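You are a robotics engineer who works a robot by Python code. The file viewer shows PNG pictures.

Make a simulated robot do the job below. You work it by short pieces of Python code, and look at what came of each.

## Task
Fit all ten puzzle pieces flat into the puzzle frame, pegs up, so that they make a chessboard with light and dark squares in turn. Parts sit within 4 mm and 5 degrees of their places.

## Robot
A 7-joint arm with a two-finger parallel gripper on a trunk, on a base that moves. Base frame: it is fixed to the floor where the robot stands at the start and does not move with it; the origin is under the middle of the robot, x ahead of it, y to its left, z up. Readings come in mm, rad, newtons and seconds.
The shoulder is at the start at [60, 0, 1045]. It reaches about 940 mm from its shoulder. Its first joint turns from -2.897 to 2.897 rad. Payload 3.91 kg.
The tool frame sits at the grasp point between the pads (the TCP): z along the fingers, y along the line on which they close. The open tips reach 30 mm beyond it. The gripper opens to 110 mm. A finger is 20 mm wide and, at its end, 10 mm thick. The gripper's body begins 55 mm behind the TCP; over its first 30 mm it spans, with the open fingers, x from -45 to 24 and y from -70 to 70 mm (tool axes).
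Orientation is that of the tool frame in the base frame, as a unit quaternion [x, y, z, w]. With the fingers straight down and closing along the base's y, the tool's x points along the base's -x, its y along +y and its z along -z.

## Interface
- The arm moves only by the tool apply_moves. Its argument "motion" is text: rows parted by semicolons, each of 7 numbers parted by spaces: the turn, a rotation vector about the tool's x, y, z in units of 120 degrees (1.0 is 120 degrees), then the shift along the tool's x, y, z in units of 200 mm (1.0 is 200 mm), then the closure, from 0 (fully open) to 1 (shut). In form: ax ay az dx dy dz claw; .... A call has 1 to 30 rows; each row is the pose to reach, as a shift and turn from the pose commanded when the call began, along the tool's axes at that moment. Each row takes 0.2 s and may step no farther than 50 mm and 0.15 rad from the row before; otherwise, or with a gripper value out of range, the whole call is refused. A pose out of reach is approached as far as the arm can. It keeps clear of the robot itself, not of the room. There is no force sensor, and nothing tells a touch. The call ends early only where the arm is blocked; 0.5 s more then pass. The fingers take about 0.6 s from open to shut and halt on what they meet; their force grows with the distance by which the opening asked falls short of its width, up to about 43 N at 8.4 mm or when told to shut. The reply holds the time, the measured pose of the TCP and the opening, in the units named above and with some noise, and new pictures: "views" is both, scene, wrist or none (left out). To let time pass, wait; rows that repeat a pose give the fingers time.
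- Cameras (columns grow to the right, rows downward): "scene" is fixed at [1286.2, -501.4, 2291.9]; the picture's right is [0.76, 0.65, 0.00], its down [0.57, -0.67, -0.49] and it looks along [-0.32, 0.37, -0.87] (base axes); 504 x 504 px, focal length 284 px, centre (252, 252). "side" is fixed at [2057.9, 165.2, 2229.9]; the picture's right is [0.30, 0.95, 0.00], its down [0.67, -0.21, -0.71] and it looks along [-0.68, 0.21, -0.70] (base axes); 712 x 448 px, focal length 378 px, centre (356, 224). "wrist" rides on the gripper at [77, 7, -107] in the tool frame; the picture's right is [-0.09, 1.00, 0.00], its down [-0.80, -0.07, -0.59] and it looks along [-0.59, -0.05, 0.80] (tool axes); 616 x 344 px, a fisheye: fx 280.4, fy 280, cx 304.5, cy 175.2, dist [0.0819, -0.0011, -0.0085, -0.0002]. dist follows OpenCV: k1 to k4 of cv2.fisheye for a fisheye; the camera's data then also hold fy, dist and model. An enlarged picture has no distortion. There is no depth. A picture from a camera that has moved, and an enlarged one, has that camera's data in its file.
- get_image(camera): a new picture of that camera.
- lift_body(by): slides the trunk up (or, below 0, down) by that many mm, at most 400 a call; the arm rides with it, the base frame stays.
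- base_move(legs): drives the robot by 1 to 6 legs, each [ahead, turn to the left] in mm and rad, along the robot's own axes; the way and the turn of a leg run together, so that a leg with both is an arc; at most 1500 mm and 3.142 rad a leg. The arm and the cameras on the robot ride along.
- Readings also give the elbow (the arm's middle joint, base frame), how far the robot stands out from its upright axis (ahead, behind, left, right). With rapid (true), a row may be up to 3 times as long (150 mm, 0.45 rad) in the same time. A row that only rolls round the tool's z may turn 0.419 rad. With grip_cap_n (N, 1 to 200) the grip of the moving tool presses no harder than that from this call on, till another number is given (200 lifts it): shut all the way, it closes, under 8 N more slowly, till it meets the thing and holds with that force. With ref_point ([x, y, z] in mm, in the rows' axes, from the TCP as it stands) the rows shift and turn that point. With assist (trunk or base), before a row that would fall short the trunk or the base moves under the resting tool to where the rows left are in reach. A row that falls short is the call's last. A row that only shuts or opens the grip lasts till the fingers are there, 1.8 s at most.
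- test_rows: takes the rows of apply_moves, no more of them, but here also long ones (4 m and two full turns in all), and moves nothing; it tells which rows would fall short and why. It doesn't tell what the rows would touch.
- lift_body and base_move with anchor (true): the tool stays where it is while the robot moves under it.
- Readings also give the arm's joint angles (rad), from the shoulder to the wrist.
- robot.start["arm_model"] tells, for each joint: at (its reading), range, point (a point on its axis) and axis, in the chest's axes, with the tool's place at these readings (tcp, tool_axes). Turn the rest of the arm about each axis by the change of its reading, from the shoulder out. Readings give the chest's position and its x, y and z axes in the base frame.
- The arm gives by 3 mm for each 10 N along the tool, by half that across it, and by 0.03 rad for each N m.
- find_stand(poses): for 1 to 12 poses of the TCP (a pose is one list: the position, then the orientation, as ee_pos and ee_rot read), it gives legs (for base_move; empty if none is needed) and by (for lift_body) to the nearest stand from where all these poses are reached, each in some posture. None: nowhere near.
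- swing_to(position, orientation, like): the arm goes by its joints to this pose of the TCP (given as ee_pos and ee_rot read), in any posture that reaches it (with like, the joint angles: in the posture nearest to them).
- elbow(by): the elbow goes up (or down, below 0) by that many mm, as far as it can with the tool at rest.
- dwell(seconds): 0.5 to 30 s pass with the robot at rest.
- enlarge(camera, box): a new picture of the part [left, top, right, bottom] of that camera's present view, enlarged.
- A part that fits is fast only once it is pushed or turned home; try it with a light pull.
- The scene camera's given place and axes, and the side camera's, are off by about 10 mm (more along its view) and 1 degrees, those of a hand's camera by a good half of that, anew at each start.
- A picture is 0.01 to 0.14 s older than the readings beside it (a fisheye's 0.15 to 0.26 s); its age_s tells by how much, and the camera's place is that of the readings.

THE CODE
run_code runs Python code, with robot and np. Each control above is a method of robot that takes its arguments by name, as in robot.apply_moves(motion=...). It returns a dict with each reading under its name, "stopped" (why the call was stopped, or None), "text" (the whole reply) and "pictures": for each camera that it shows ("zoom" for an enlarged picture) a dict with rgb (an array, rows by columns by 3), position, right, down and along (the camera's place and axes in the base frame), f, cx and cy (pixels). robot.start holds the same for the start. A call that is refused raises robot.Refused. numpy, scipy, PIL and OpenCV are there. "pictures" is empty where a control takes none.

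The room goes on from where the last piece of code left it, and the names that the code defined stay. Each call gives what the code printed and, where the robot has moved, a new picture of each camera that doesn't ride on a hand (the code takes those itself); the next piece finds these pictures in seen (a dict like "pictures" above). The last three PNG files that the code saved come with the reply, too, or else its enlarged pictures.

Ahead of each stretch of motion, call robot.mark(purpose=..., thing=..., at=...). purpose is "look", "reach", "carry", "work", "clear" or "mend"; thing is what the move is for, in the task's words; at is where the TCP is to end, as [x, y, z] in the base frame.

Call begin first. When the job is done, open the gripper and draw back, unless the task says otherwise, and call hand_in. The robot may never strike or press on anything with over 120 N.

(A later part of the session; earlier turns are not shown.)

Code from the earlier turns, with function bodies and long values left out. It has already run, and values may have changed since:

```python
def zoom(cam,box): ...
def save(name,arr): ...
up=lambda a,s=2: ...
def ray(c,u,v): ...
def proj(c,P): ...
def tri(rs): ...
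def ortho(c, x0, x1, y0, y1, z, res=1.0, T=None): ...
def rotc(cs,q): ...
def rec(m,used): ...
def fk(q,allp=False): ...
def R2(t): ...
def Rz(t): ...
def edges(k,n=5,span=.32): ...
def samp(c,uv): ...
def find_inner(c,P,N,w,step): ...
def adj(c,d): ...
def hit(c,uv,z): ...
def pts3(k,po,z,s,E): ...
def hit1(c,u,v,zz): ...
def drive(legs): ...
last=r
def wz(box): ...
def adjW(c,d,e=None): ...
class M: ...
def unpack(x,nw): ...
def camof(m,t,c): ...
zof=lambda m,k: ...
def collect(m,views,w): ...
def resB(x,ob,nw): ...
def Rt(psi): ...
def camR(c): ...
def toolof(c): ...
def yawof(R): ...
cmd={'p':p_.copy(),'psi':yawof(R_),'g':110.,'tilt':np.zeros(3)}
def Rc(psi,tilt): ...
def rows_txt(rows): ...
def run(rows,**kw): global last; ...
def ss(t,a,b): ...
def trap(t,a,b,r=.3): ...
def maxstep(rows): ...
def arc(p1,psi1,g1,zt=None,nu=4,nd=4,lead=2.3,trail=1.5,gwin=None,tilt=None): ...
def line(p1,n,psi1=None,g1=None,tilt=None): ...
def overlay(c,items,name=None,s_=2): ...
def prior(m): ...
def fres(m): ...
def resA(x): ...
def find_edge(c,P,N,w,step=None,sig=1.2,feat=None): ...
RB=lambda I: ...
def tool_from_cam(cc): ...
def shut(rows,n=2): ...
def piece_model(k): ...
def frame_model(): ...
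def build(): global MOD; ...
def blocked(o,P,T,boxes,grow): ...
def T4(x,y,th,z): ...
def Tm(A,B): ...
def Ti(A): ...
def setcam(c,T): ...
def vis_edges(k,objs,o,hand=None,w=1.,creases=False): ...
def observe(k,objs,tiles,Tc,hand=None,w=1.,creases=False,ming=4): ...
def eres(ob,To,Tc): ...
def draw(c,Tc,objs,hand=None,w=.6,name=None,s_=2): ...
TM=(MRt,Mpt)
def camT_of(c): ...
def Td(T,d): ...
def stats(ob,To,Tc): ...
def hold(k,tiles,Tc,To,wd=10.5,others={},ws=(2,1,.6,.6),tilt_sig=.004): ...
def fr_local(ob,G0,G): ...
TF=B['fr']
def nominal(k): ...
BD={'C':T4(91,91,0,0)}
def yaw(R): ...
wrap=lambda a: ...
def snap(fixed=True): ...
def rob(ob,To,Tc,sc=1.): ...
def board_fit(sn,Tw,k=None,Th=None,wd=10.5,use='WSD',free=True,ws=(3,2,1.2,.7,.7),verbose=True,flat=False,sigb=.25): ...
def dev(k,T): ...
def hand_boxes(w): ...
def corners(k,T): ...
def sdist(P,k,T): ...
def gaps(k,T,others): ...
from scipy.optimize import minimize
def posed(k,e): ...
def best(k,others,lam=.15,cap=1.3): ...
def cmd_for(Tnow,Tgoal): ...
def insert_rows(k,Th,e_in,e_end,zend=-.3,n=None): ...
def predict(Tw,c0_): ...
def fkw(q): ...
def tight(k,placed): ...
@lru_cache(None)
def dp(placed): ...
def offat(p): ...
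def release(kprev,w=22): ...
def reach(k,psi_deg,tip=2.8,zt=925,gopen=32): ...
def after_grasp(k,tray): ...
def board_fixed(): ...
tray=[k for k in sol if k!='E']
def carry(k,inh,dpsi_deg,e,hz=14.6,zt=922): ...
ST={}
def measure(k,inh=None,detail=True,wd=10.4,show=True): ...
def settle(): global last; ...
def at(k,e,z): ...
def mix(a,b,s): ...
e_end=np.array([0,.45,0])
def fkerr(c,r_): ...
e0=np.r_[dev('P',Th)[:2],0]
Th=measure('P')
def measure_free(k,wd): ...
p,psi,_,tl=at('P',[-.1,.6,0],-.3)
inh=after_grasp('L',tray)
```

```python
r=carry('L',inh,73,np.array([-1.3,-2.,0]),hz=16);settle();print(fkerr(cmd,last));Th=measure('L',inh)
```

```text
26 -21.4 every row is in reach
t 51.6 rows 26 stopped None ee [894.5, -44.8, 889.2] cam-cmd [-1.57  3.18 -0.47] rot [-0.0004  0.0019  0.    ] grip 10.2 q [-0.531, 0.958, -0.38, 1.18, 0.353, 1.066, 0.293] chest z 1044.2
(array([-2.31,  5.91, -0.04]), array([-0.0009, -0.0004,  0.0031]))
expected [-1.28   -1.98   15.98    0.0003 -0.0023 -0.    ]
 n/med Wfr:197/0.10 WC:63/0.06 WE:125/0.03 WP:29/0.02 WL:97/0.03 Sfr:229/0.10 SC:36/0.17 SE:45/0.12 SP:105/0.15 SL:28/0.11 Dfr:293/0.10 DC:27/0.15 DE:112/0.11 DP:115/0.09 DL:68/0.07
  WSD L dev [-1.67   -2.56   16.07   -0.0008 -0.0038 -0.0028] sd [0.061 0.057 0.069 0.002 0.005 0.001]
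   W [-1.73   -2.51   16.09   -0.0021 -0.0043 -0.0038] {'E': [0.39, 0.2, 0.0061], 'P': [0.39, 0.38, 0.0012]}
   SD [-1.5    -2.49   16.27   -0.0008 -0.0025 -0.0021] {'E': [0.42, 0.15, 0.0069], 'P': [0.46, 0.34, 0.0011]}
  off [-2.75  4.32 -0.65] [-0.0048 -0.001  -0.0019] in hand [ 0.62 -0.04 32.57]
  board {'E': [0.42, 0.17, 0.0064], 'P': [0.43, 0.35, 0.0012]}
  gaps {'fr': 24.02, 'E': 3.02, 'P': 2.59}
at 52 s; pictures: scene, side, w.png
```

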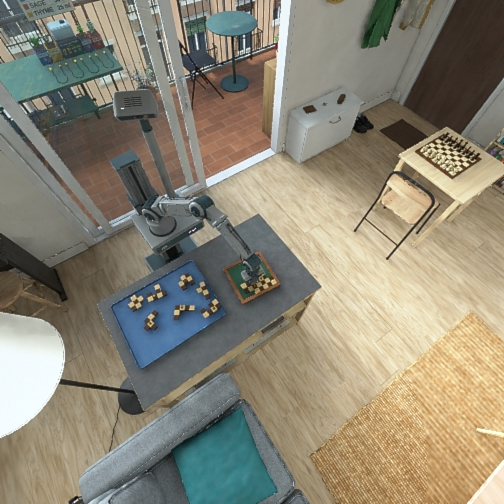

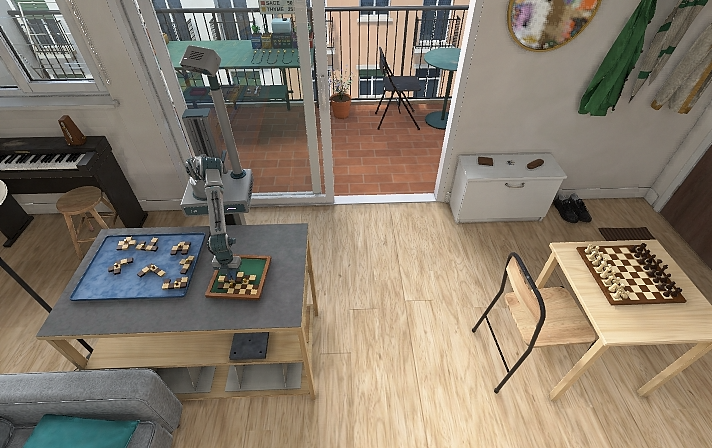

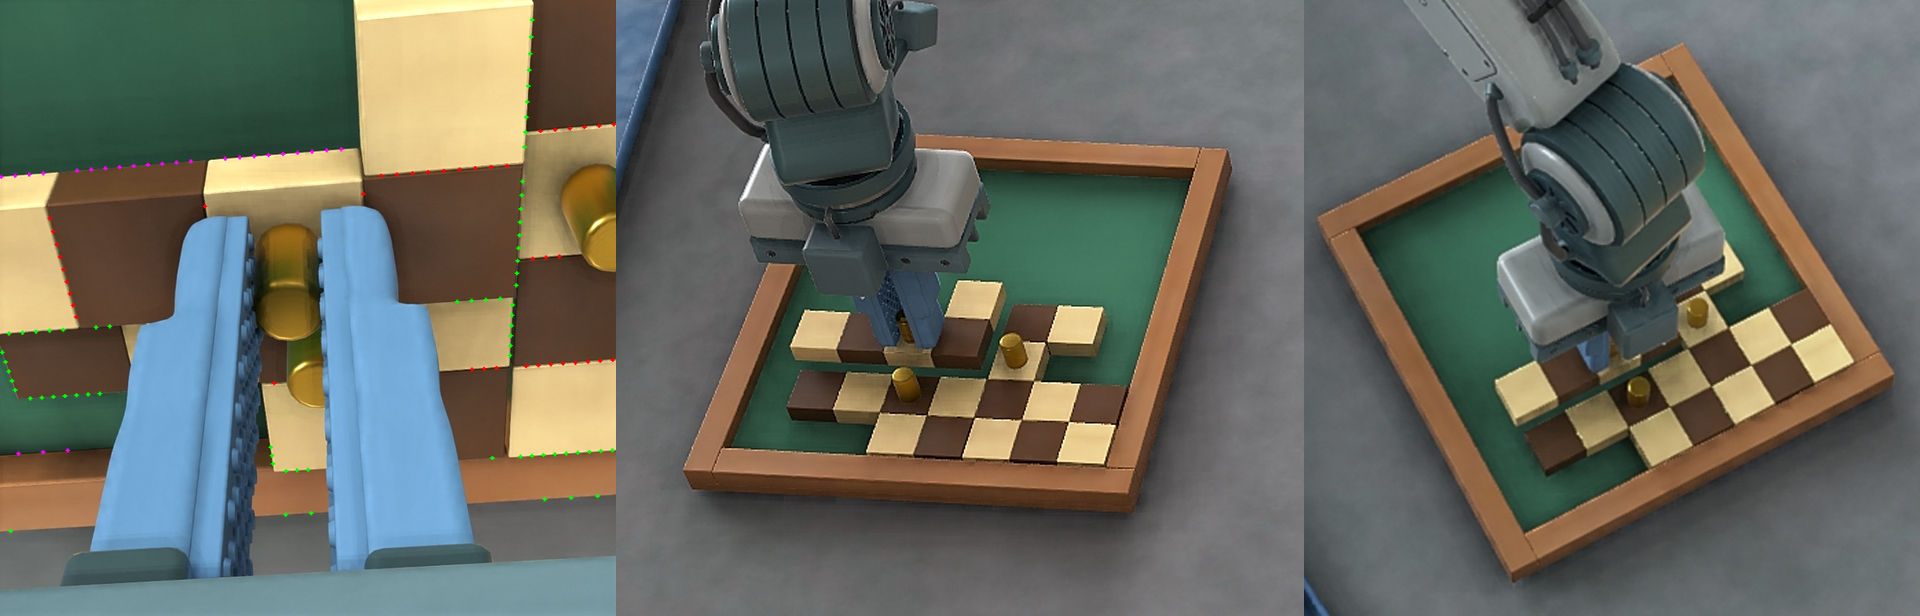

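```python
def lower(k,e_in,e_end,zend=0.):
    z0=ST['Th'][1][2];e0=np.r_[dev(k,ST['Th'])[:2],dev(k,ST['Th'])[5]*50]
    rows=[at(k,mix(e0,e_in,.7),max(13.6,z0-1.5)),at(k,e_in,12.4),at(k,e_in,9),at(k,mix(e_in,e_end,.15),5),at(k,mix(e_in,e_end,.55),2),at(k,mix(e_in,e_end,.9),zend+.4),at(k,e_end,zend)]
    run(rows);settle();return measure(k)
Th=lower('L',[-1.5,-2.2,0],[.7,.35,.05])
```

```text
t 53.6 rows 7 stopped None ee [897.7, -43.4, 875.3] cam-cmd [-1.08  4.1  -0.2 ] rot [-0.0007  0.0034  0.0051] grip 10.2 q [-0.525, 0.99, -0.372, 1.162, 0.354, 1.052, 0.288] chest z 1044.2
expected [ 0.7     0.35    0.     -0.0008 -0.0038  0.001 ]
 n/med Wfr:168/0.10 WC:63/0.05 WE:122/0.03 WP:38/0.04 WL:82/0.03 Sfr:229/0.09 SC:33/0.16 SE:34/0.11 SP:82/0.11 SL:9/0.13 Dfr:289/0.09 DC:27/0.15 DE:106/0.11 DP:103/0.07 DL:19/0.06
  WSD L dev [ 0.86    0.64    0.18   -0.0005 -0.0045  0.0051] sd [0.08  0.065 0.115 0.003 0.006 0.001]
   W [ 0.75    0.59    0.19    0.0003 -0.0046  0.005 ] {'E': [0.3, 0.18, 0.0058], 'P': [0.41, 0.32, 0.0051]}
   SD [ 1.18    0.84    0.64   -0.0012  0.0005  0.0022] {'E': [0.44, 0.14, 0.0068], 'P': [0.61, 0.35, 0.0041]}
  off [-2.48  4.57 -0.47] [-0.0047 -0.0004  0.0025] in hand [ 0.61 -0.07 32.56]
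  board {'E': [0.38, 0.19, 0.0062], 'P': [0.57, 0.35, 0.0047]}
  gaps {'fr': 27.19, 'E': 0.15, 'P': 0.33}
at 54 s; pictures: scene, side, w.png
```

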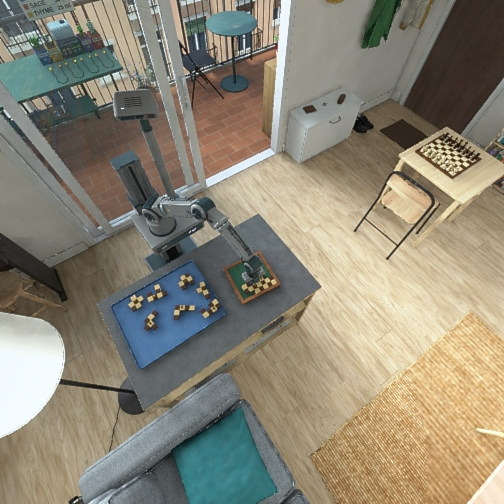

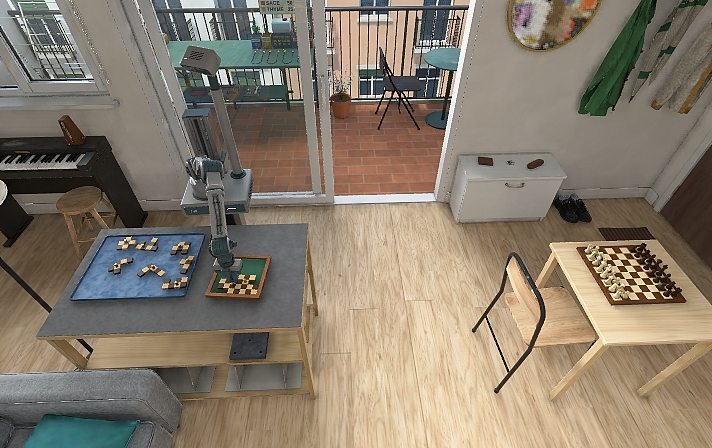

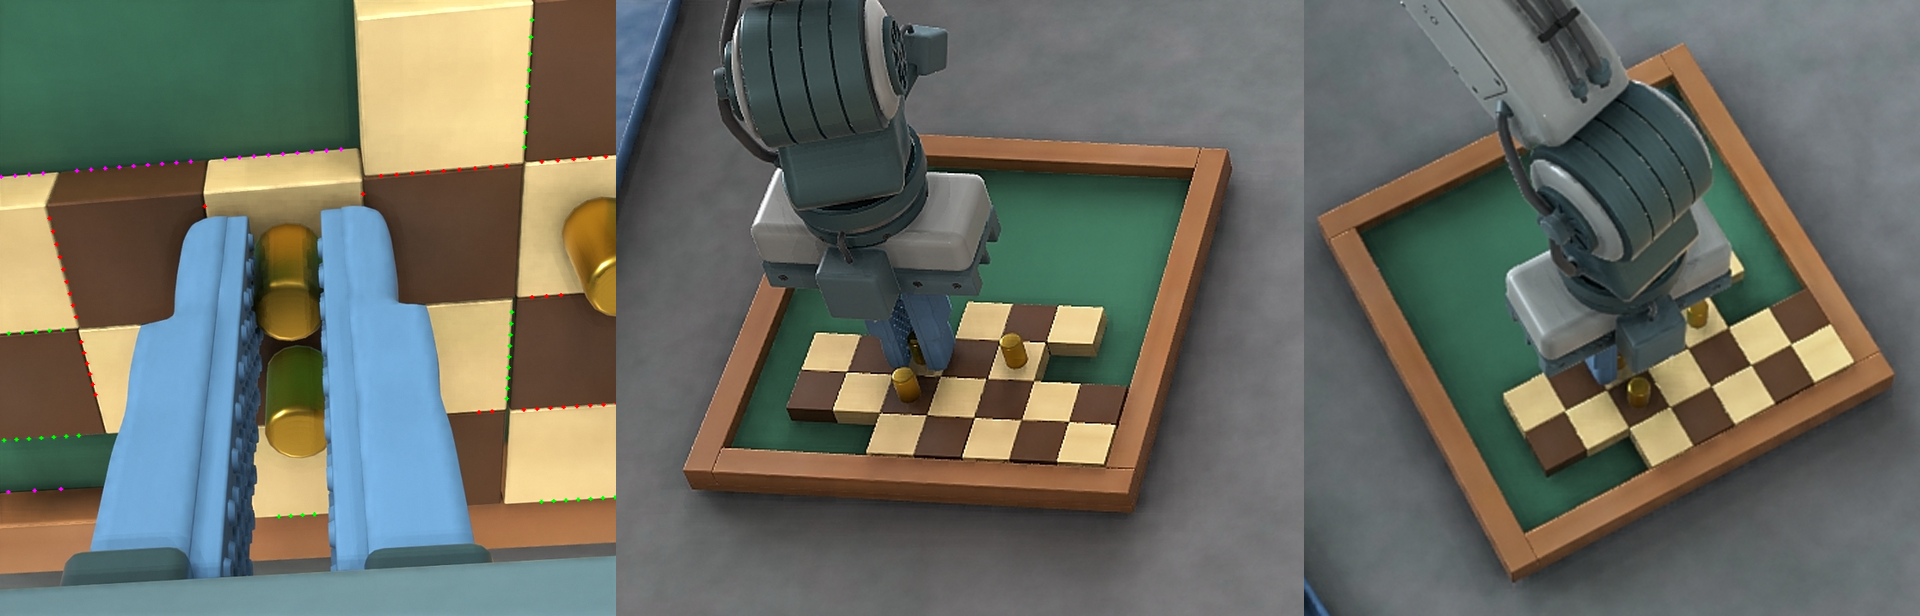

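```python
def letgo(k,e=None,z=-.35):
    T0=ST['Th'];e=np.r_[dev(k,T0)[:2],dev(k,T0)[5]*50] if e is None else np.array(e,float)
    p,psi,_,tl=at(k,e,min(z,T0[1][2]))
    robot.mark(purpose='clear',thing=f'puzzle piece ({k} shape)',at=[float(v) for v in p+[0,0,30]])
    run([(p,psi,7,tl),(p,psi,12.5,tl),(p,psi,21,tl)]);BD[k]=posed(k,e)
    if k in tray: tray.remove(k)
def fixed_update():
    snf,c2,o2=board_fixed()
    for j in BD:
        if j!='C': BD[j]=o2[j]
    return snf
letgo('L',[.7,.5,.1])
r=reach('U',30,tip=2.5);settle()
inh=after_grasp('U',tray);snf=fixed_update()
```

```text
t 55.4 rows 3 stopped None ee [898.2, -42.9, 874.3] cam-cmd [-1.07  3.39 -0.43] rot [0.0009 0.0022 0.0018] grip 21.3 q [-0.525, 0.991, -0.372, 1.162, 0.356, 1.051, 0.293] chest z 1044.2
15 every row is in reach
t 59.2 rows 16 stopped None ee [833.8, -288.5, 867.2] cam-cmd [-0.13  3.36 -1.44] rot [0.0025 0.     0.0038] grip 10.7 q [-0.054, 0.859, -0.199, 1.414, 0.199, 0.888, -0.939] chest z 1044.5
{'U': (143, 0.03), 'Y': (78, 0.04)} in hand [ 0.15 -0.01 31.68] moved [-0.36  0.52] 0.0107 off [-1.36  4.52 -1.71] [0.0013 0.0023 0.0024]
 n/med Sfr:361/0.09 SC:36/0.16 SE:108/0.16 SP:116/0.11 SL:91/0.15 Dfr:408/0.09 DC:27/0.15 DE:106/0.10 DP:103/0.07 DL:76/0.10
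  E was [0.38   0.19   0.0062] now [0.44   0.25   0.0072]
  P was [0.57   0.35   0.0047] now [0.57   0.33   0.0045]
  L was [0.7   0.5   0.002] now [0.92   0.85   0.0061]
at 60 s; pictures: scene, side, w.png
```

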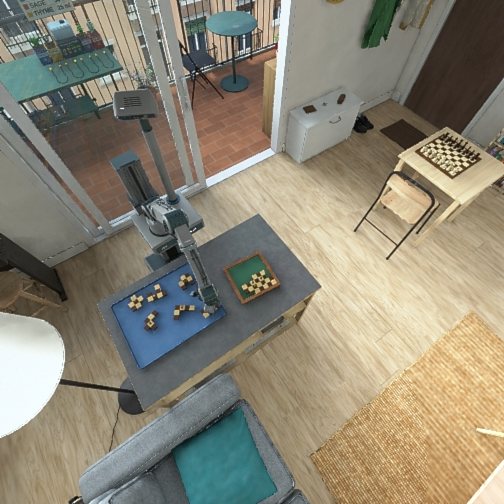

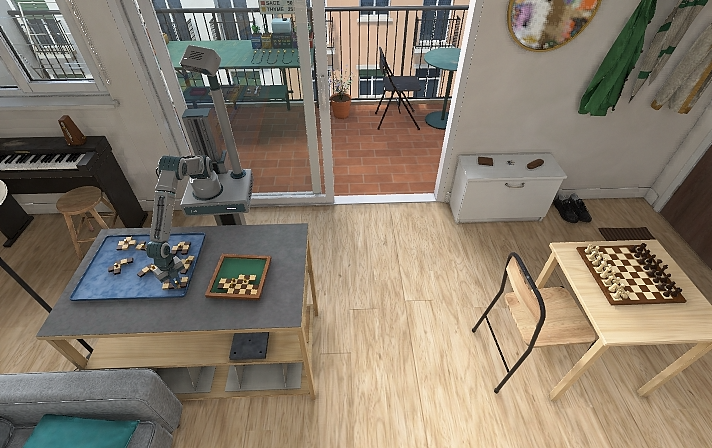

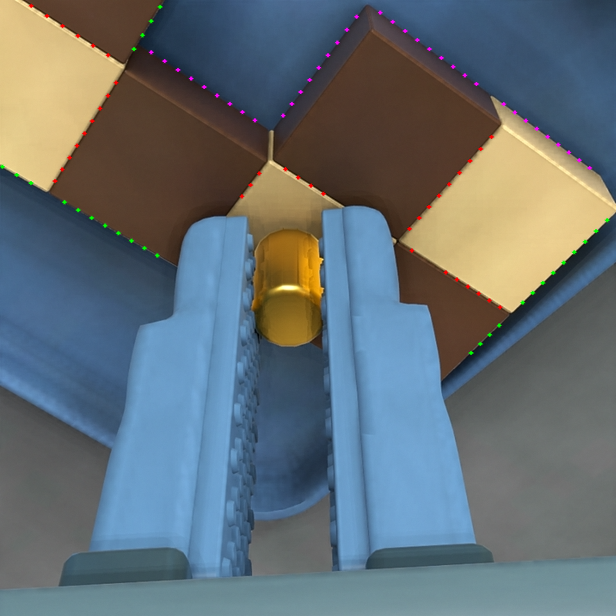

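```python
r=carry('U',inh,-100,np.array([1.8,1.8,0]),hz=15.5);settle();Th=measure('U',inh)
```

```text
23 -71.0 every row is in reach
t 64.8 rows 23 stopped None ee [796.8, -88.7, 890.8] cam-cmd [-0.62  2.3   1.37] rot [-0.0031 -0.0001  0.0084] grip 10.7 q [-0.681, 0.771, -0.586, 1.662, 0.524, 0.873, 0.904] chest z 1044.9
expected [ 1.81    1.82   15.48   -0.0025  0.0009 -0.    ]
 n/med Wfr:97/0.07 WC:33/0.10 WE:121/0.03 WP:111/0.05 WL:102/0.05 WU:143/0.08 Sfr:267/0.09 SC:36/0.16 SE:108/0.15 SP:116/0.13 SL:91/0.16 SU:17/0.13 Dfr:343/0.10 DC:27/0.16 DE:106/0.10 DP:103/0.08 DL:76/0.08 DU:108/0.16
  WSD U dev [ 1.95    1.1    16.92   -0.0008 -0.0001  0.0057] sd [0.063 0.07  0.104 0.003 0.002 0.001]
   W [ 1.86    1.14   17.15   -0.0004 -0.0042  0.0072] {'E': [0.39, 0.28, 0.0062], 'P': [0.55, 0.29, 0.0061], 'L': [1.0, 0.8, 0.0077]}
   SD [ 2.02    1.11   16.74    0.0007  0.0028  0.0066] {'E': [0.46, 0.27, 0.0072], 'P': [0.59, 0.34, 0.0045], 'L': [0.9, 0.87, 0.0055]}
  off [-2.18  3.53  1.07] [-0.0073  0.0005  0.0058] in hand [ 0.14 -0.15 31.86]
  board {'E': [0.41, 0.27, 0.0065], 'P': [0.55, 0.29, 0.0055], 'L': [0.97, 0.81, 0.0072]}
  gaps {'fr': 1.35}
at 65 s; pictures: scene, side, w.png
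```

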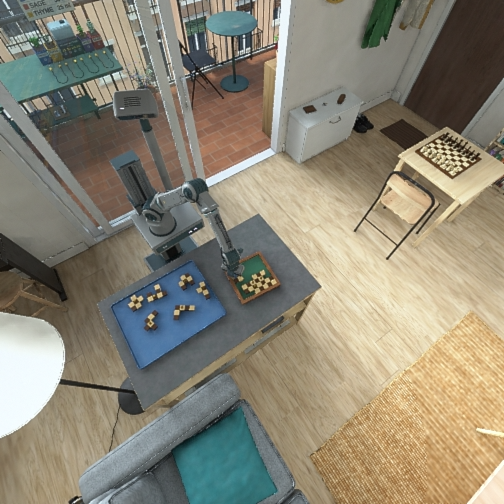

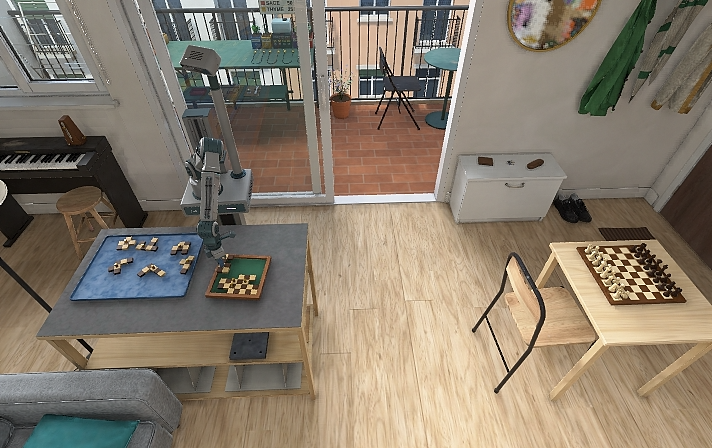

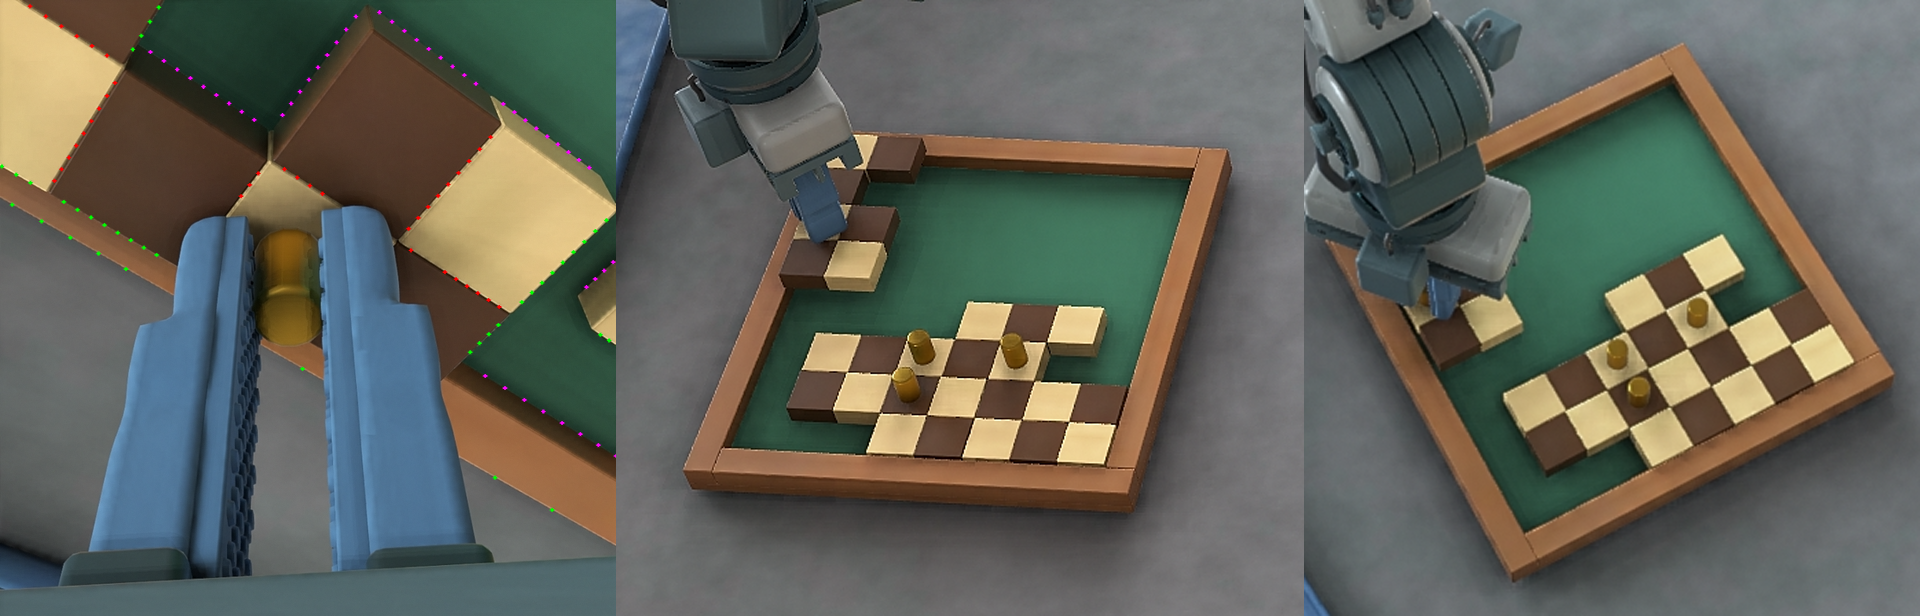

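```python
Th=lower('U',[1.8,1.7,0],[-.2,-.4,0])
```

```text
t 66.7 rows 7 stopped None ee [794.3, -87.0, 873.1] cam-cmd [-2.12  2.85  0.86] rot [-0.0028  0.      0.003 ] grip 10.7 q [-0.682, 0.794, -0.585, 1.679, 0.557, 0.838, 0.888] chest z 1045.0
expected [-0.2    -0.4     0.     -0.0008 -0.0001  0.    ]
 n/med Wfr:69/0.08 WC:9/0.08 WE:104/0.03 WP:111/0.04 WL:111/0.05 WU:134/0.06 Sfr:262/0.09 SC:36/0.15 SE:108/0.15 SP:116/0.14 SL:91/0.13 SU:11/0.14 Dfr:338/0.10 DC:27/0.17 DE:106/0.13 DP:103/0.07 DL:76/0.09 DU:107/0.10
  WSD U dev [-0.5     0.18   -0.02   -0.003  -0.0006 -0.0054] sd [0.061 0.071 0.103 0.003 0.002 0.001]
   W [-0.52    0.14    0.06   -0.001   0.0016 -0.0057] {'E': [0.36, 0.3, 0.0061], 'P': [0.47, 0.29, 0.0057], 'L': [0.95, 0.79, 0.0068]}
   SD [-0.2     0.47    0.31   -0.0012 -0.0026 -0.0057] {'E': [0.46, 0.28, 0.0075], 'P': [0.58, 0.33, 0.0044], 'L': [0.9, 0.86, 0.0053]}
  off [-2.42  4.12  0.93] [-0.0064 -0.0015  0.0022] in hand [ 0.13 -0.03 31.73]
  board {'E': [0.4, 0.29, 0.0066], 'P': [0.52, 0.31, 0.0053], 'L': [0.95, 0.82, 0.0065]}
  gaps {'fr': 0.05}
at 67 s; pictures: scene, side, w.png
```

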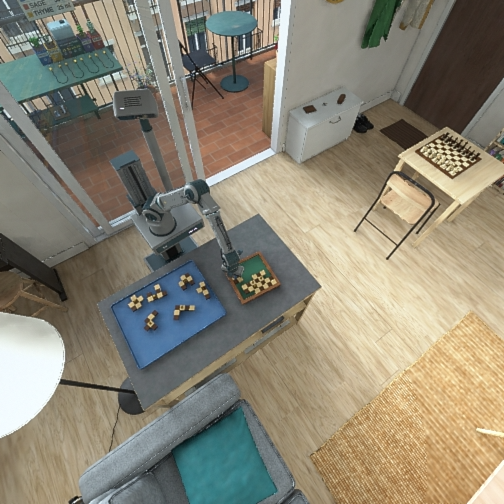

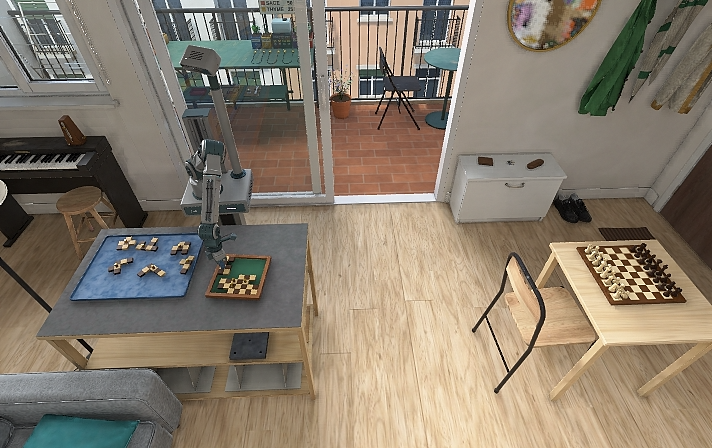

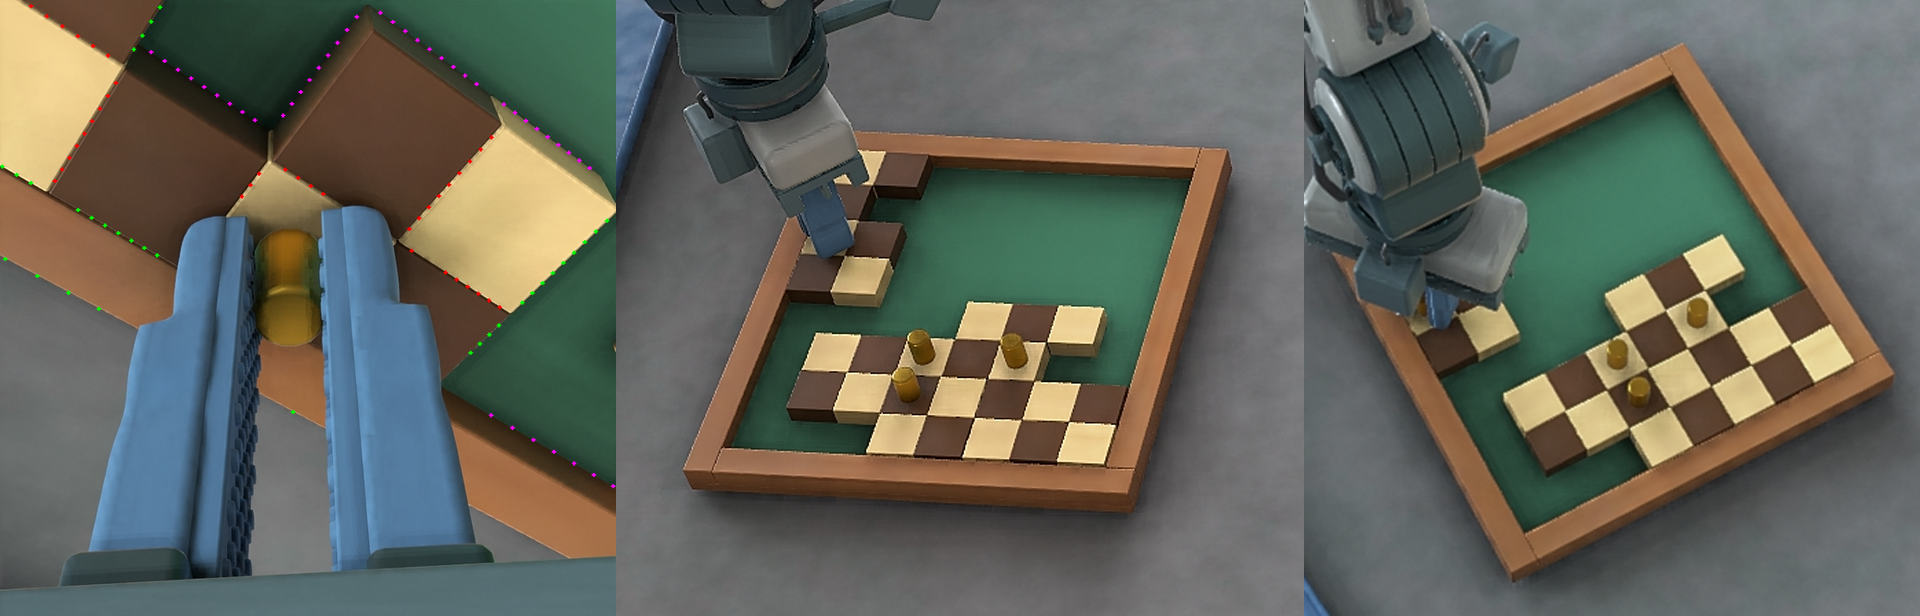

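```python
def arc(p1,psi1,g1,zt=None,nu=4,nd=4,lead=2.3,trail=1.5,nmax=29):
    p0,psi0,g0,t0=cmd['p'],cmd['psi'],cmd['g'],cmd['tilt'];p1=np.array(p1,float)
    for rr in(.3,.22,.15,.1):
      for n in range(nu+nd,nmax+1):
        rows=[]
        for t in range(1,n+1):
            s=trap(t,lead,n-trail,max(rr,.25));s2=trap(t,lead-.6,n-trail+.4,rr);zz=p0[2]+(zt-p0[2])*ss(t,0,nu)+(p1[2]-zt)*ss(t,n-nd,n)
            rows.append((np.r_[p0[:2]+(p1[:2]-p0[:2])*s,zz],psi0+(psi1-psi0)*s2,g0+(g1-g0)*s,t0))
        a,b=maxstep(rows)
        if a<=48 and b<=.147: return rows
    raise Exception('too long')
def letgo(k,e=None,z=-.35,move=False):
    T0=ST['Th'];e=np.r_[dev(k,T0)[:2],dev(k,T0)[5]*50] if e is None else np.array(e,float)
    p,psi,_,tl=at(k,e,min(z,T0[1][2]))
    robot.mark(purpose='clear',thing=f'puzzle piece ({k} shape)',at=[float(v) for v in p+[0,0,30]])
    run([(p,psi,0,tl)]*move+[(p,psi,7,tl),(p,psi,12.5,tl),(p,psi,21,tl)]);BD[k]=posed(k,e)
    if k in tray: tray.remove(k)
letgo('U',[-.35,-.6,-.05],move=True)
r=reach('X',-105,tip=2.5);settle()
inh=after_grasp('X',tray);snf=fixed_update()
```

```text
t 69.1 rows 4 stopped None ee [795.2, -88.9, 872.7] cam-cmd [-0.88  2.5   1.32] rot [-0.0015 -0.0015  0.0005] grip 20.7 q [-0.679, 0.796, -0.583, 1.681, 0.557, 0.836, 0.885] chest z 1044.9
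22 every row is in reach
t 74.3 rows 23 stopped None ee [487.3, -535.4, 868.8] cam-cmd [0.66 1.92 0.06] rot [0.0021 0.0042 0.0027] grip 10.5 q [0.288, 0.723, -0.723, 1.944, 0.696, 0.745, 0.195] chest z 1044.9
{'X': (85, 0.03), 'Z': (148, 0.09), 'F': (46, 0.02)} in hand [ 0.38  0.02 32.23] moved [ 0.72 -0.52] -0.0013 off [ 0.7   0.95 -0.43] [-0.0009  0.0059  0.0026]
 n/med Sfr:327/0.09 SC:36/0.17 SE:108/0.16 SP:116/0.12 SL:91/0.12 SU:147/0.12 Dfr:358/0.09 DC:27/0.18 DE:106/0.10 DP:103/0.07 DL:76/0.10 DU:174/0.11
  E was [0.4    0.29   0.0066] now [0.46   0.25   0.0073]
  P was [0.52   0.31   0.0053] now [0.58   0.33   0.0046]
  L was [0.95   0.82   0.0065] now [0.88   0.86   0.0058]
  U was [-0.35  -0.6   -0.001] now [-0.38   -0.35   -0.0039]
at 75 s; pictures: scene, side, w.png
```

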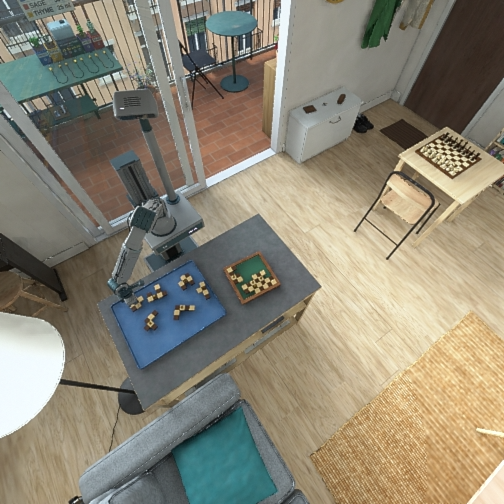

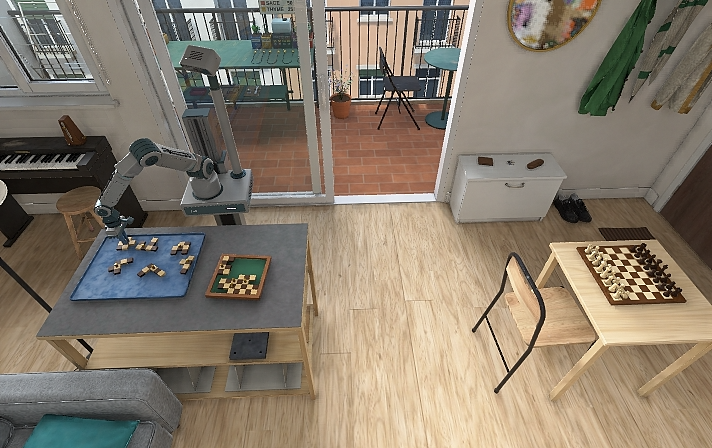

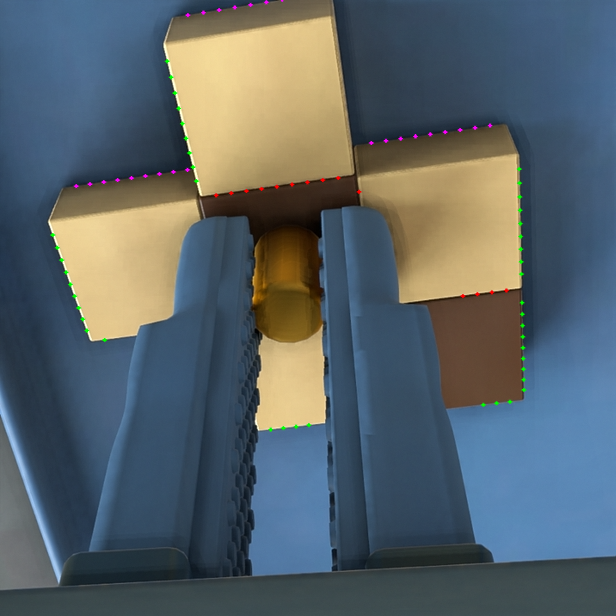

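```python
r=carry('X',inh,169,np.array([1.8,-1.8,0]),hz=15.5);settle();Th=measure('X',inh)
```

```text
28 64.4 every row is in reach
t 80.8 rows 28 stopped None ee [829.1, 63.9, 888.1] cam-cmd [-0.23  2.14 -0.58] rot [-0.0011 -0.     -0.0012] grip 10.5 q [-0.531, 0.824, -0.012, 1.396, 0.009, 0.922, -0.815] chest z 1044.5
expected [ 1.81   -1.77   15.48   -0.002   0.0057 -0.    ]
 n/med Wfr:125/0.08 WC:63/0.07 WE:123/0.04 WP:102/0.03 WL:97/0.06 WU:3/0.07 WX:85/0.04 Sfr:257/0.10 SC:36/0.16 SE:108/0.15 SP:116/0.12 SL:91/0.14 SU:147/0.11 SX:56/0.20 Dfr:290/0.10 DC:27/0.16 DE:106/0.10 DP:103/0.08 DL:76/0.10 DU:174/0.10 DX:98/0.11
  WSD X dev [ 2.25   -2.74   14.17   -0.002   0.0013 -0.006 ] sd [0.055 0.065 0.086 0.002 0.002 0.001]
   W [ 2.27   -2.73   14.35   -0.0015  0.0033 -0.0049] {'E': [0.43, 0.31, 0.0047], 'P': [0.64, 0.3, 0.0056], 'L': [1.1, 0.81, 0.0073], 'U': [-0.39, -0.35, -0.0038]}
   SD [ 2.47   -2.79   14.27   -0.0031  0.0005 -0.007 ] {'E': [0.42, 0.25, 0.007], 'P': [0.59, 0.34, 0.0046], 'L': [0.91, 0.85, 0.006], 'U': [-0.37, -0.37, -0.004]}
  off [-2.92  2.94 -0.98] [-0.0003 -0.002  -0.0033] in hand [ 0.43  0.04 32.29]
  board {'E': [0.39, 0.28, 0.0057], 'P': [0.58, 0.32, 0.0052], 'L': [1.01, 0.82, 0.0071], 'U': [-0.39, -0.36, -0.0037]}
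  gaps {'fr': 2.79}
at 81 s; pictures: scene, side, w.png
```

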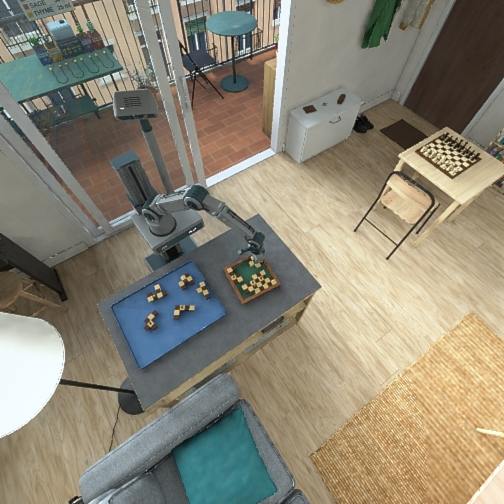

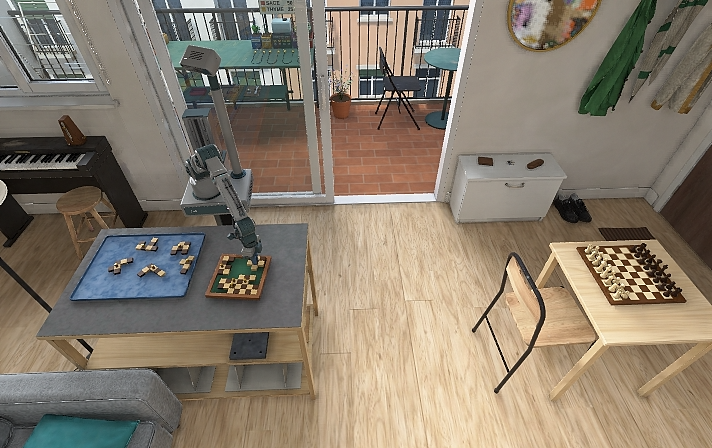

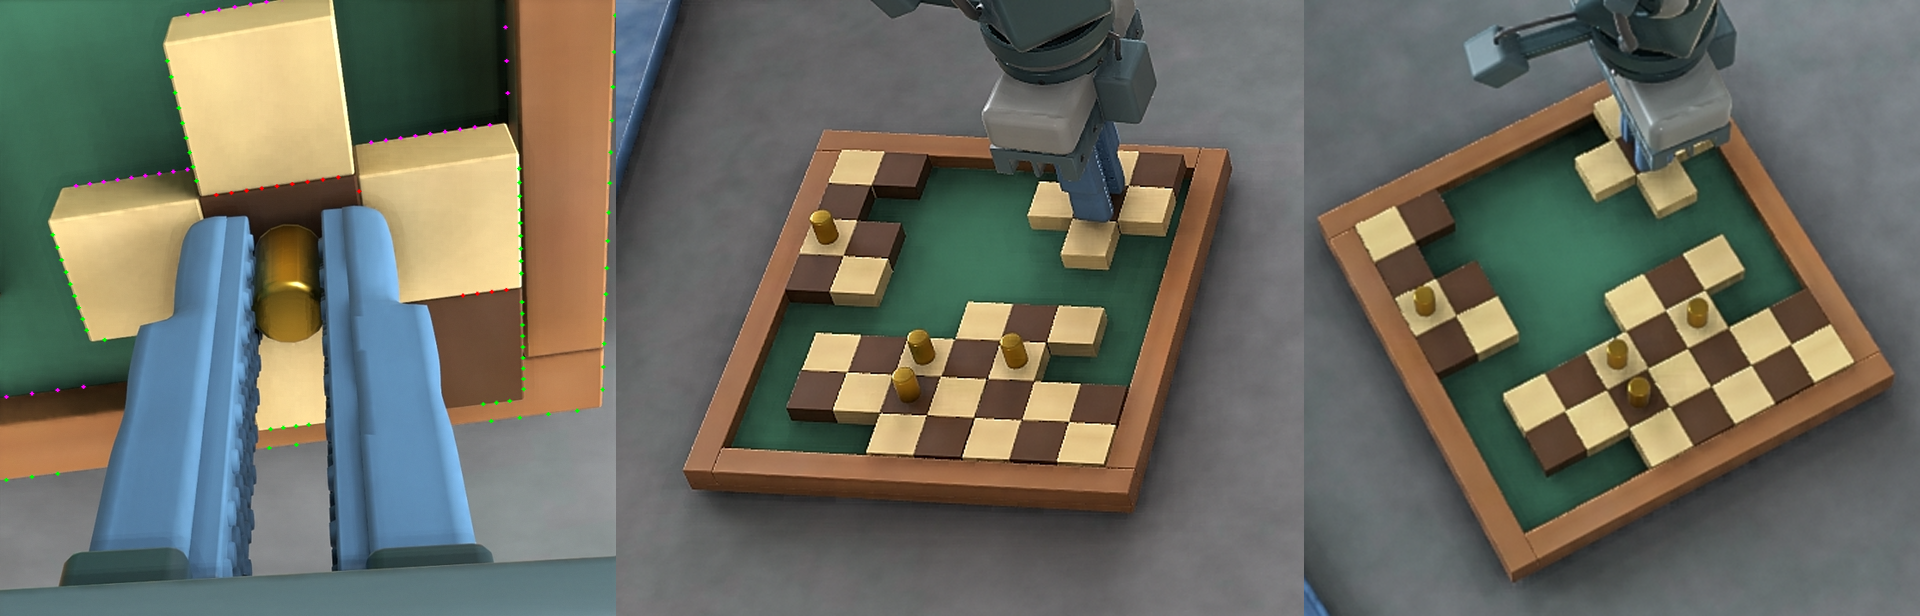

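```python
Th=lower('X',[1.9,-2.2,-.15],[-.2,.15,-.15])
```

```text
t 83.2 rows 7 stopped None ee [826.8, 67.6, 874.7] cam-cmd [-2.22  1.02 -0.8 ] rot [-0.0036  0.0007  0.004 ] grip 10.5 q [-0.534, 0.843, -0.009, 1.405, 0.005, 0.895, -0.815] chest z 1044.5
expected [-0.2     0.15    0.     -0.002   0.0013 -0.003 ]
 n/med Wfr:114/0.08 WC:63/0.05 WE:121/0.04 WP:96/0.06 WL:93/0.05 WU:5/0.06 WX:76/0.04 Sfr:255/0.11 SC:36/0.16 SE:108/0.15 SP:116/0.13 SL:91/0.14 SU:147/0.13 SX:55/0.17 Dfr:281/0.10 DC:27/0.15 DE:106/0.10 DP:103/0.08 DL:76/0.09 DU:174/0.10 DX:76/0.07
  WSD X dev [-0.51   -0.52   -0.01   -0.0025 -0.0009  0.0019] sd [0.053 0.07  0.087 0.002 0.002 0.001]
   W [-0.48   -0.53    0.13   -0.0011  0.0021  0.0037] {'E': [0.42, 0.31, 0.0047], 'P': [0.59, 0.31, 0.0055], 'L': [1.07, 0.82, 0.0072], 'U': [-0.43, -0.47, -0.0046]}
   SD [-0.37   -0.58    0.03   -0.0038 -0.0025  0.0014] {'E': [0.43, 0.27, 0.007], 'P': [0.59, 0.34, 0.0045], 'L': [0.91, 0.86, 0.0059], 'U': [-0.37, -0.35, -0.0041]}
  off [-3.48  2.43 -1.02] [-0.0005 -0.0027  0.0021] in hand [ 0.43  0.03 32.26]
  board {'E': [0.38, 0.28, 0.0058], 'P': [0.55, 0.33, 0.0051], 'L': [0.97, 0.83, 0.007], 'U': [-0.4, -0.38, -0.0046]}
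  gaps {'fr': 0.03}
at 84 s; pictures: scene, side, w.png
```

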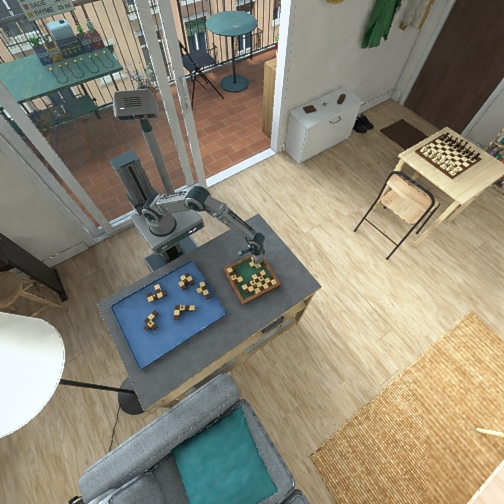

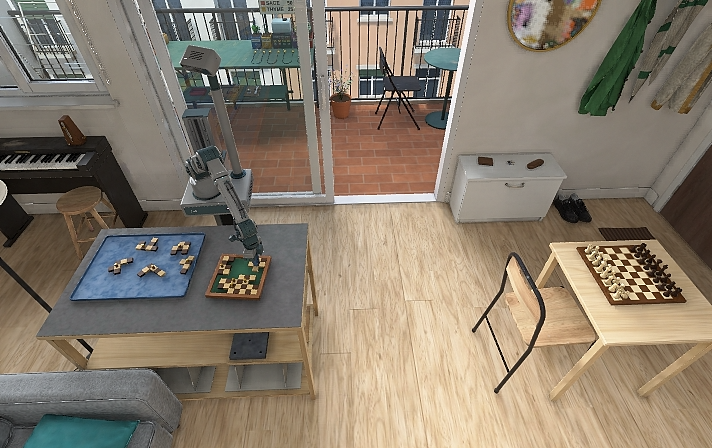

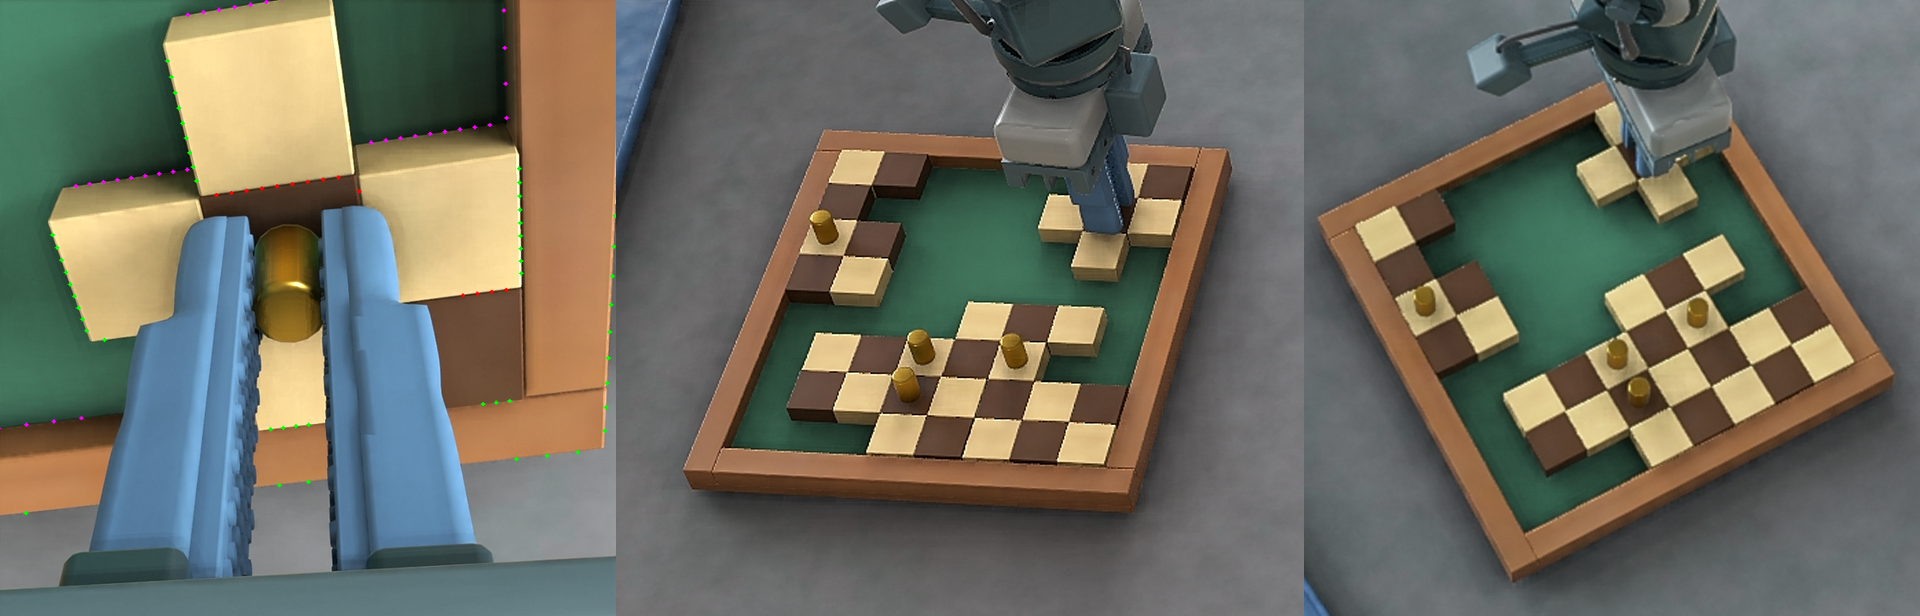

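```python
letgo('X',[-.35,.35,.05],move=True)
r=reach('F',-28,tip=2.5);settle()
inh=after_grasp('F',tray);snf=fixed_update()
e=best('F',BD,lam=.02);print(e,gaps('F',posed('F',e),BD))
```

```text
t 85.1 rows 4 stopped None ee [828.9, 67.9, 874.0] cam-cmd [-1.05  1.23 -1.58] rot [-0.0031  0.0021  0.0052] grip 20.6 q [-0.534, 0.846, -0.009, 1.4, 0.005, 0.897, -0.813] chest z 1044.5
24 every row is in reach
t 90.7 rows 25 stopped None ee [542.2, -447.6, 867.7] cam-cmd [-2.65  1.41 -0.37] rot [ 0.0033  0.0009 -0.0001] grip 10.5 q [0.278, 0.571, -0.435, 2.077, 0.429, 0.583, -0.737] chest z 1045.9
{'Y': (54, 0.15), 'A': (143, 0.06), 'F': (139, 0.04)} in hand [-2.46 -0.04 31.85] moved [ 0.1  -0.45] 0.0015 off [-2.31  2.58 -0.98] [0.0027 0.0021 0.0005]
 n/med Sfr:295/0.10 SC:36/0.18 SE:108/0.14 SP:116/0.11 SL:91/0.13 SU:147/0.12 SX:143/0.12 Dfr:332/0.09 DC:27/0.19 DE:106/0.09 DP:103/0.07 DL:76/0.10 DU:174/0.11 DX:131/0.10
  E was [0.38   0.28   0.0058] now [0.42   0.25   0.0071]
  P was [0.55   0.33   0.0051] now [0.58   0.35   0.0044]
  L was [0.97  0.83  0.007] now [0.87   0.85   0.0056]
  U was [-0.4    -0.38   -0.0046] now [-0.39   -0.35   -0.0041]
  X was [-0.35   0.35   0.001] now [0.24   0.46   0.0042]
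[ 0.1767  0.2963 -0.0003] {'fr': np.float64(0.32321024686409316), 'C': np.float64(0.4632511958794794), 'E': np.float64(0.4853936057307943), 'L': np.float64(1.1585865689787236), 'X': np.float64(0.3108072261323098)}
at 91 s; pictures: scene, side, w.png
```

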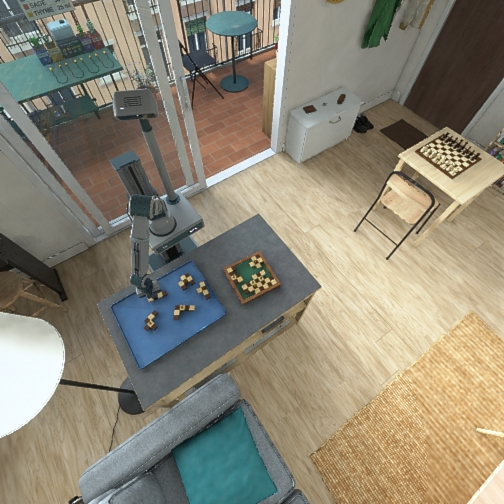

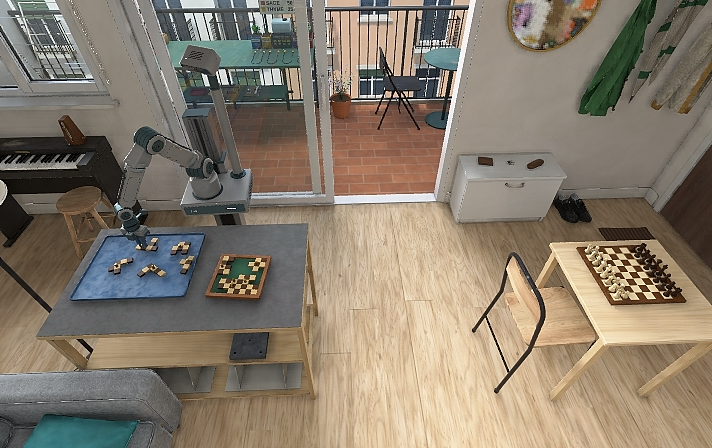

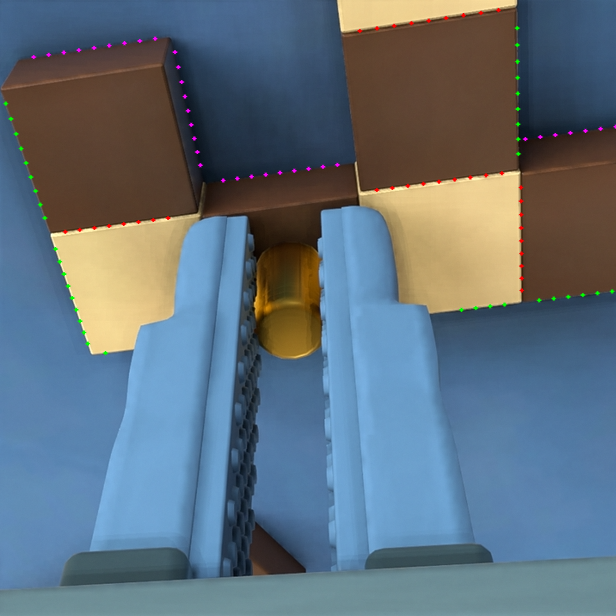

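```python
def best1(k,others,lam=.06,cap=1.2,walls=False):
    def f(e):
        G=gaps(k,posed(k,e),others);g=np.array([v for j,v in G.items() if walls or j!='fr']);return np.log(np.exp(-np.r_[g,cap]*12).sum())/12+lam*(e[:2]@e[:2]+2*e[2]**2)
    return minimize(f,np.zeros(3),method='Nelder-Mead',options=dict(xatol=.01,fatol=.0005,initial_simplex=np.vstack([np.zeros(3),np.eye(3)*.3]))).x
e=best1('F',BD);print(e,gaps('F',posed('F',e),BD))
r=carry('F',inh,93,np.array([.15,1.3,0]),hz=16);settle();Th=measure('F',inh)
```

```text
[0.0643 0.9877 0.2101] {'fr': np.float64(-0.5301276633746568), 'C': np.float64(0.5179168455989682), 'E': np.float64(0.5481254181694091), 'L': np.float64(1.3408388936120492), 'X': np.float64(0.5785669752350084)}
24 65.2 every row is in reach
t 96.4 rows 24 stopped None ee [907.4, 61.2, 889.7] cam-cmd [-1.4   1.14  0.28] rot [-0.0001  0.0005  0.0034] grip 10.5 q [-0.487, 1.04, -0.017, 0.956, 0.019, 1.147, -0.88] chest z 1045.8
expected [ 0.16    1.33   15.99    0.003  -0.0016 -0.    ]
 n/med Wfr:99/0.07 WC:49/0.05 WE:100/0.03 WP:70/0.07 WL:31/0.07 WX:128/0.05 WF:139/0.03 Sfr:225/0.10 SC:27/0.10 SE:83/0.17 SP:116/0.13 SL:91/0.16 SU:147/0.12 SX:53/0.12 SF:94/0.30 Dfr:263/0.09 DC:27/0.19 DE:53/0.10 DP:103/0.08 DL:67/0.08 DU:153/0.10 DF:72/0.10
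  WSD F dev [ 0.34   -0.63   15.65    0.0058  0.0003  0.0025] sd [0.052 0.05  0.066 0.002 0.002 0.001]
   W [ 0.33   -0.64   15.7     0.0062 -0.0001  0.0027] {'E': [0.42, 0.31, 0.0039], 'P': [0.59, 0.33, 0.0054], 'L': [0.99, 0.88, 0.0091], 'U': [-0.39, -0.35, -0.0041], 'X': [0.18, 0.54, 0.0045]}
   SD [ 0.38   -0.68   15.38    0.0002 -0.0021  0.0012] {'E': [0.41, 0.19, 0.0085], 'P': [0.58, 0.34, 0.0046], 'L': [0.89, 0.87, 0.006], 'U': [-0.37, -0.36, -0.0038], 'X': [0.22, 0.4, 0.0045]}
  off [-3.41  2.2  -0.84] [0.0034 0.0008 0.0029] in hand [-2.45 -0.01 31.83]
  board {'E': [0.41, 0.31, 0.0043], 'P': [0.58, 0.34, 0.0051], 'L': [0.93, 0.87, 0.0073], 'U': [-0.37, -0.34, -0.0039], 'X': [0.18, 0.53, 0.0044]}
  gaps {'fr': 1.15, 'C': 0.27, 'E': -0.24, 'L': 0.78, 'X': -0.77}
at 97 s; pictures: scene, side, w.png
```

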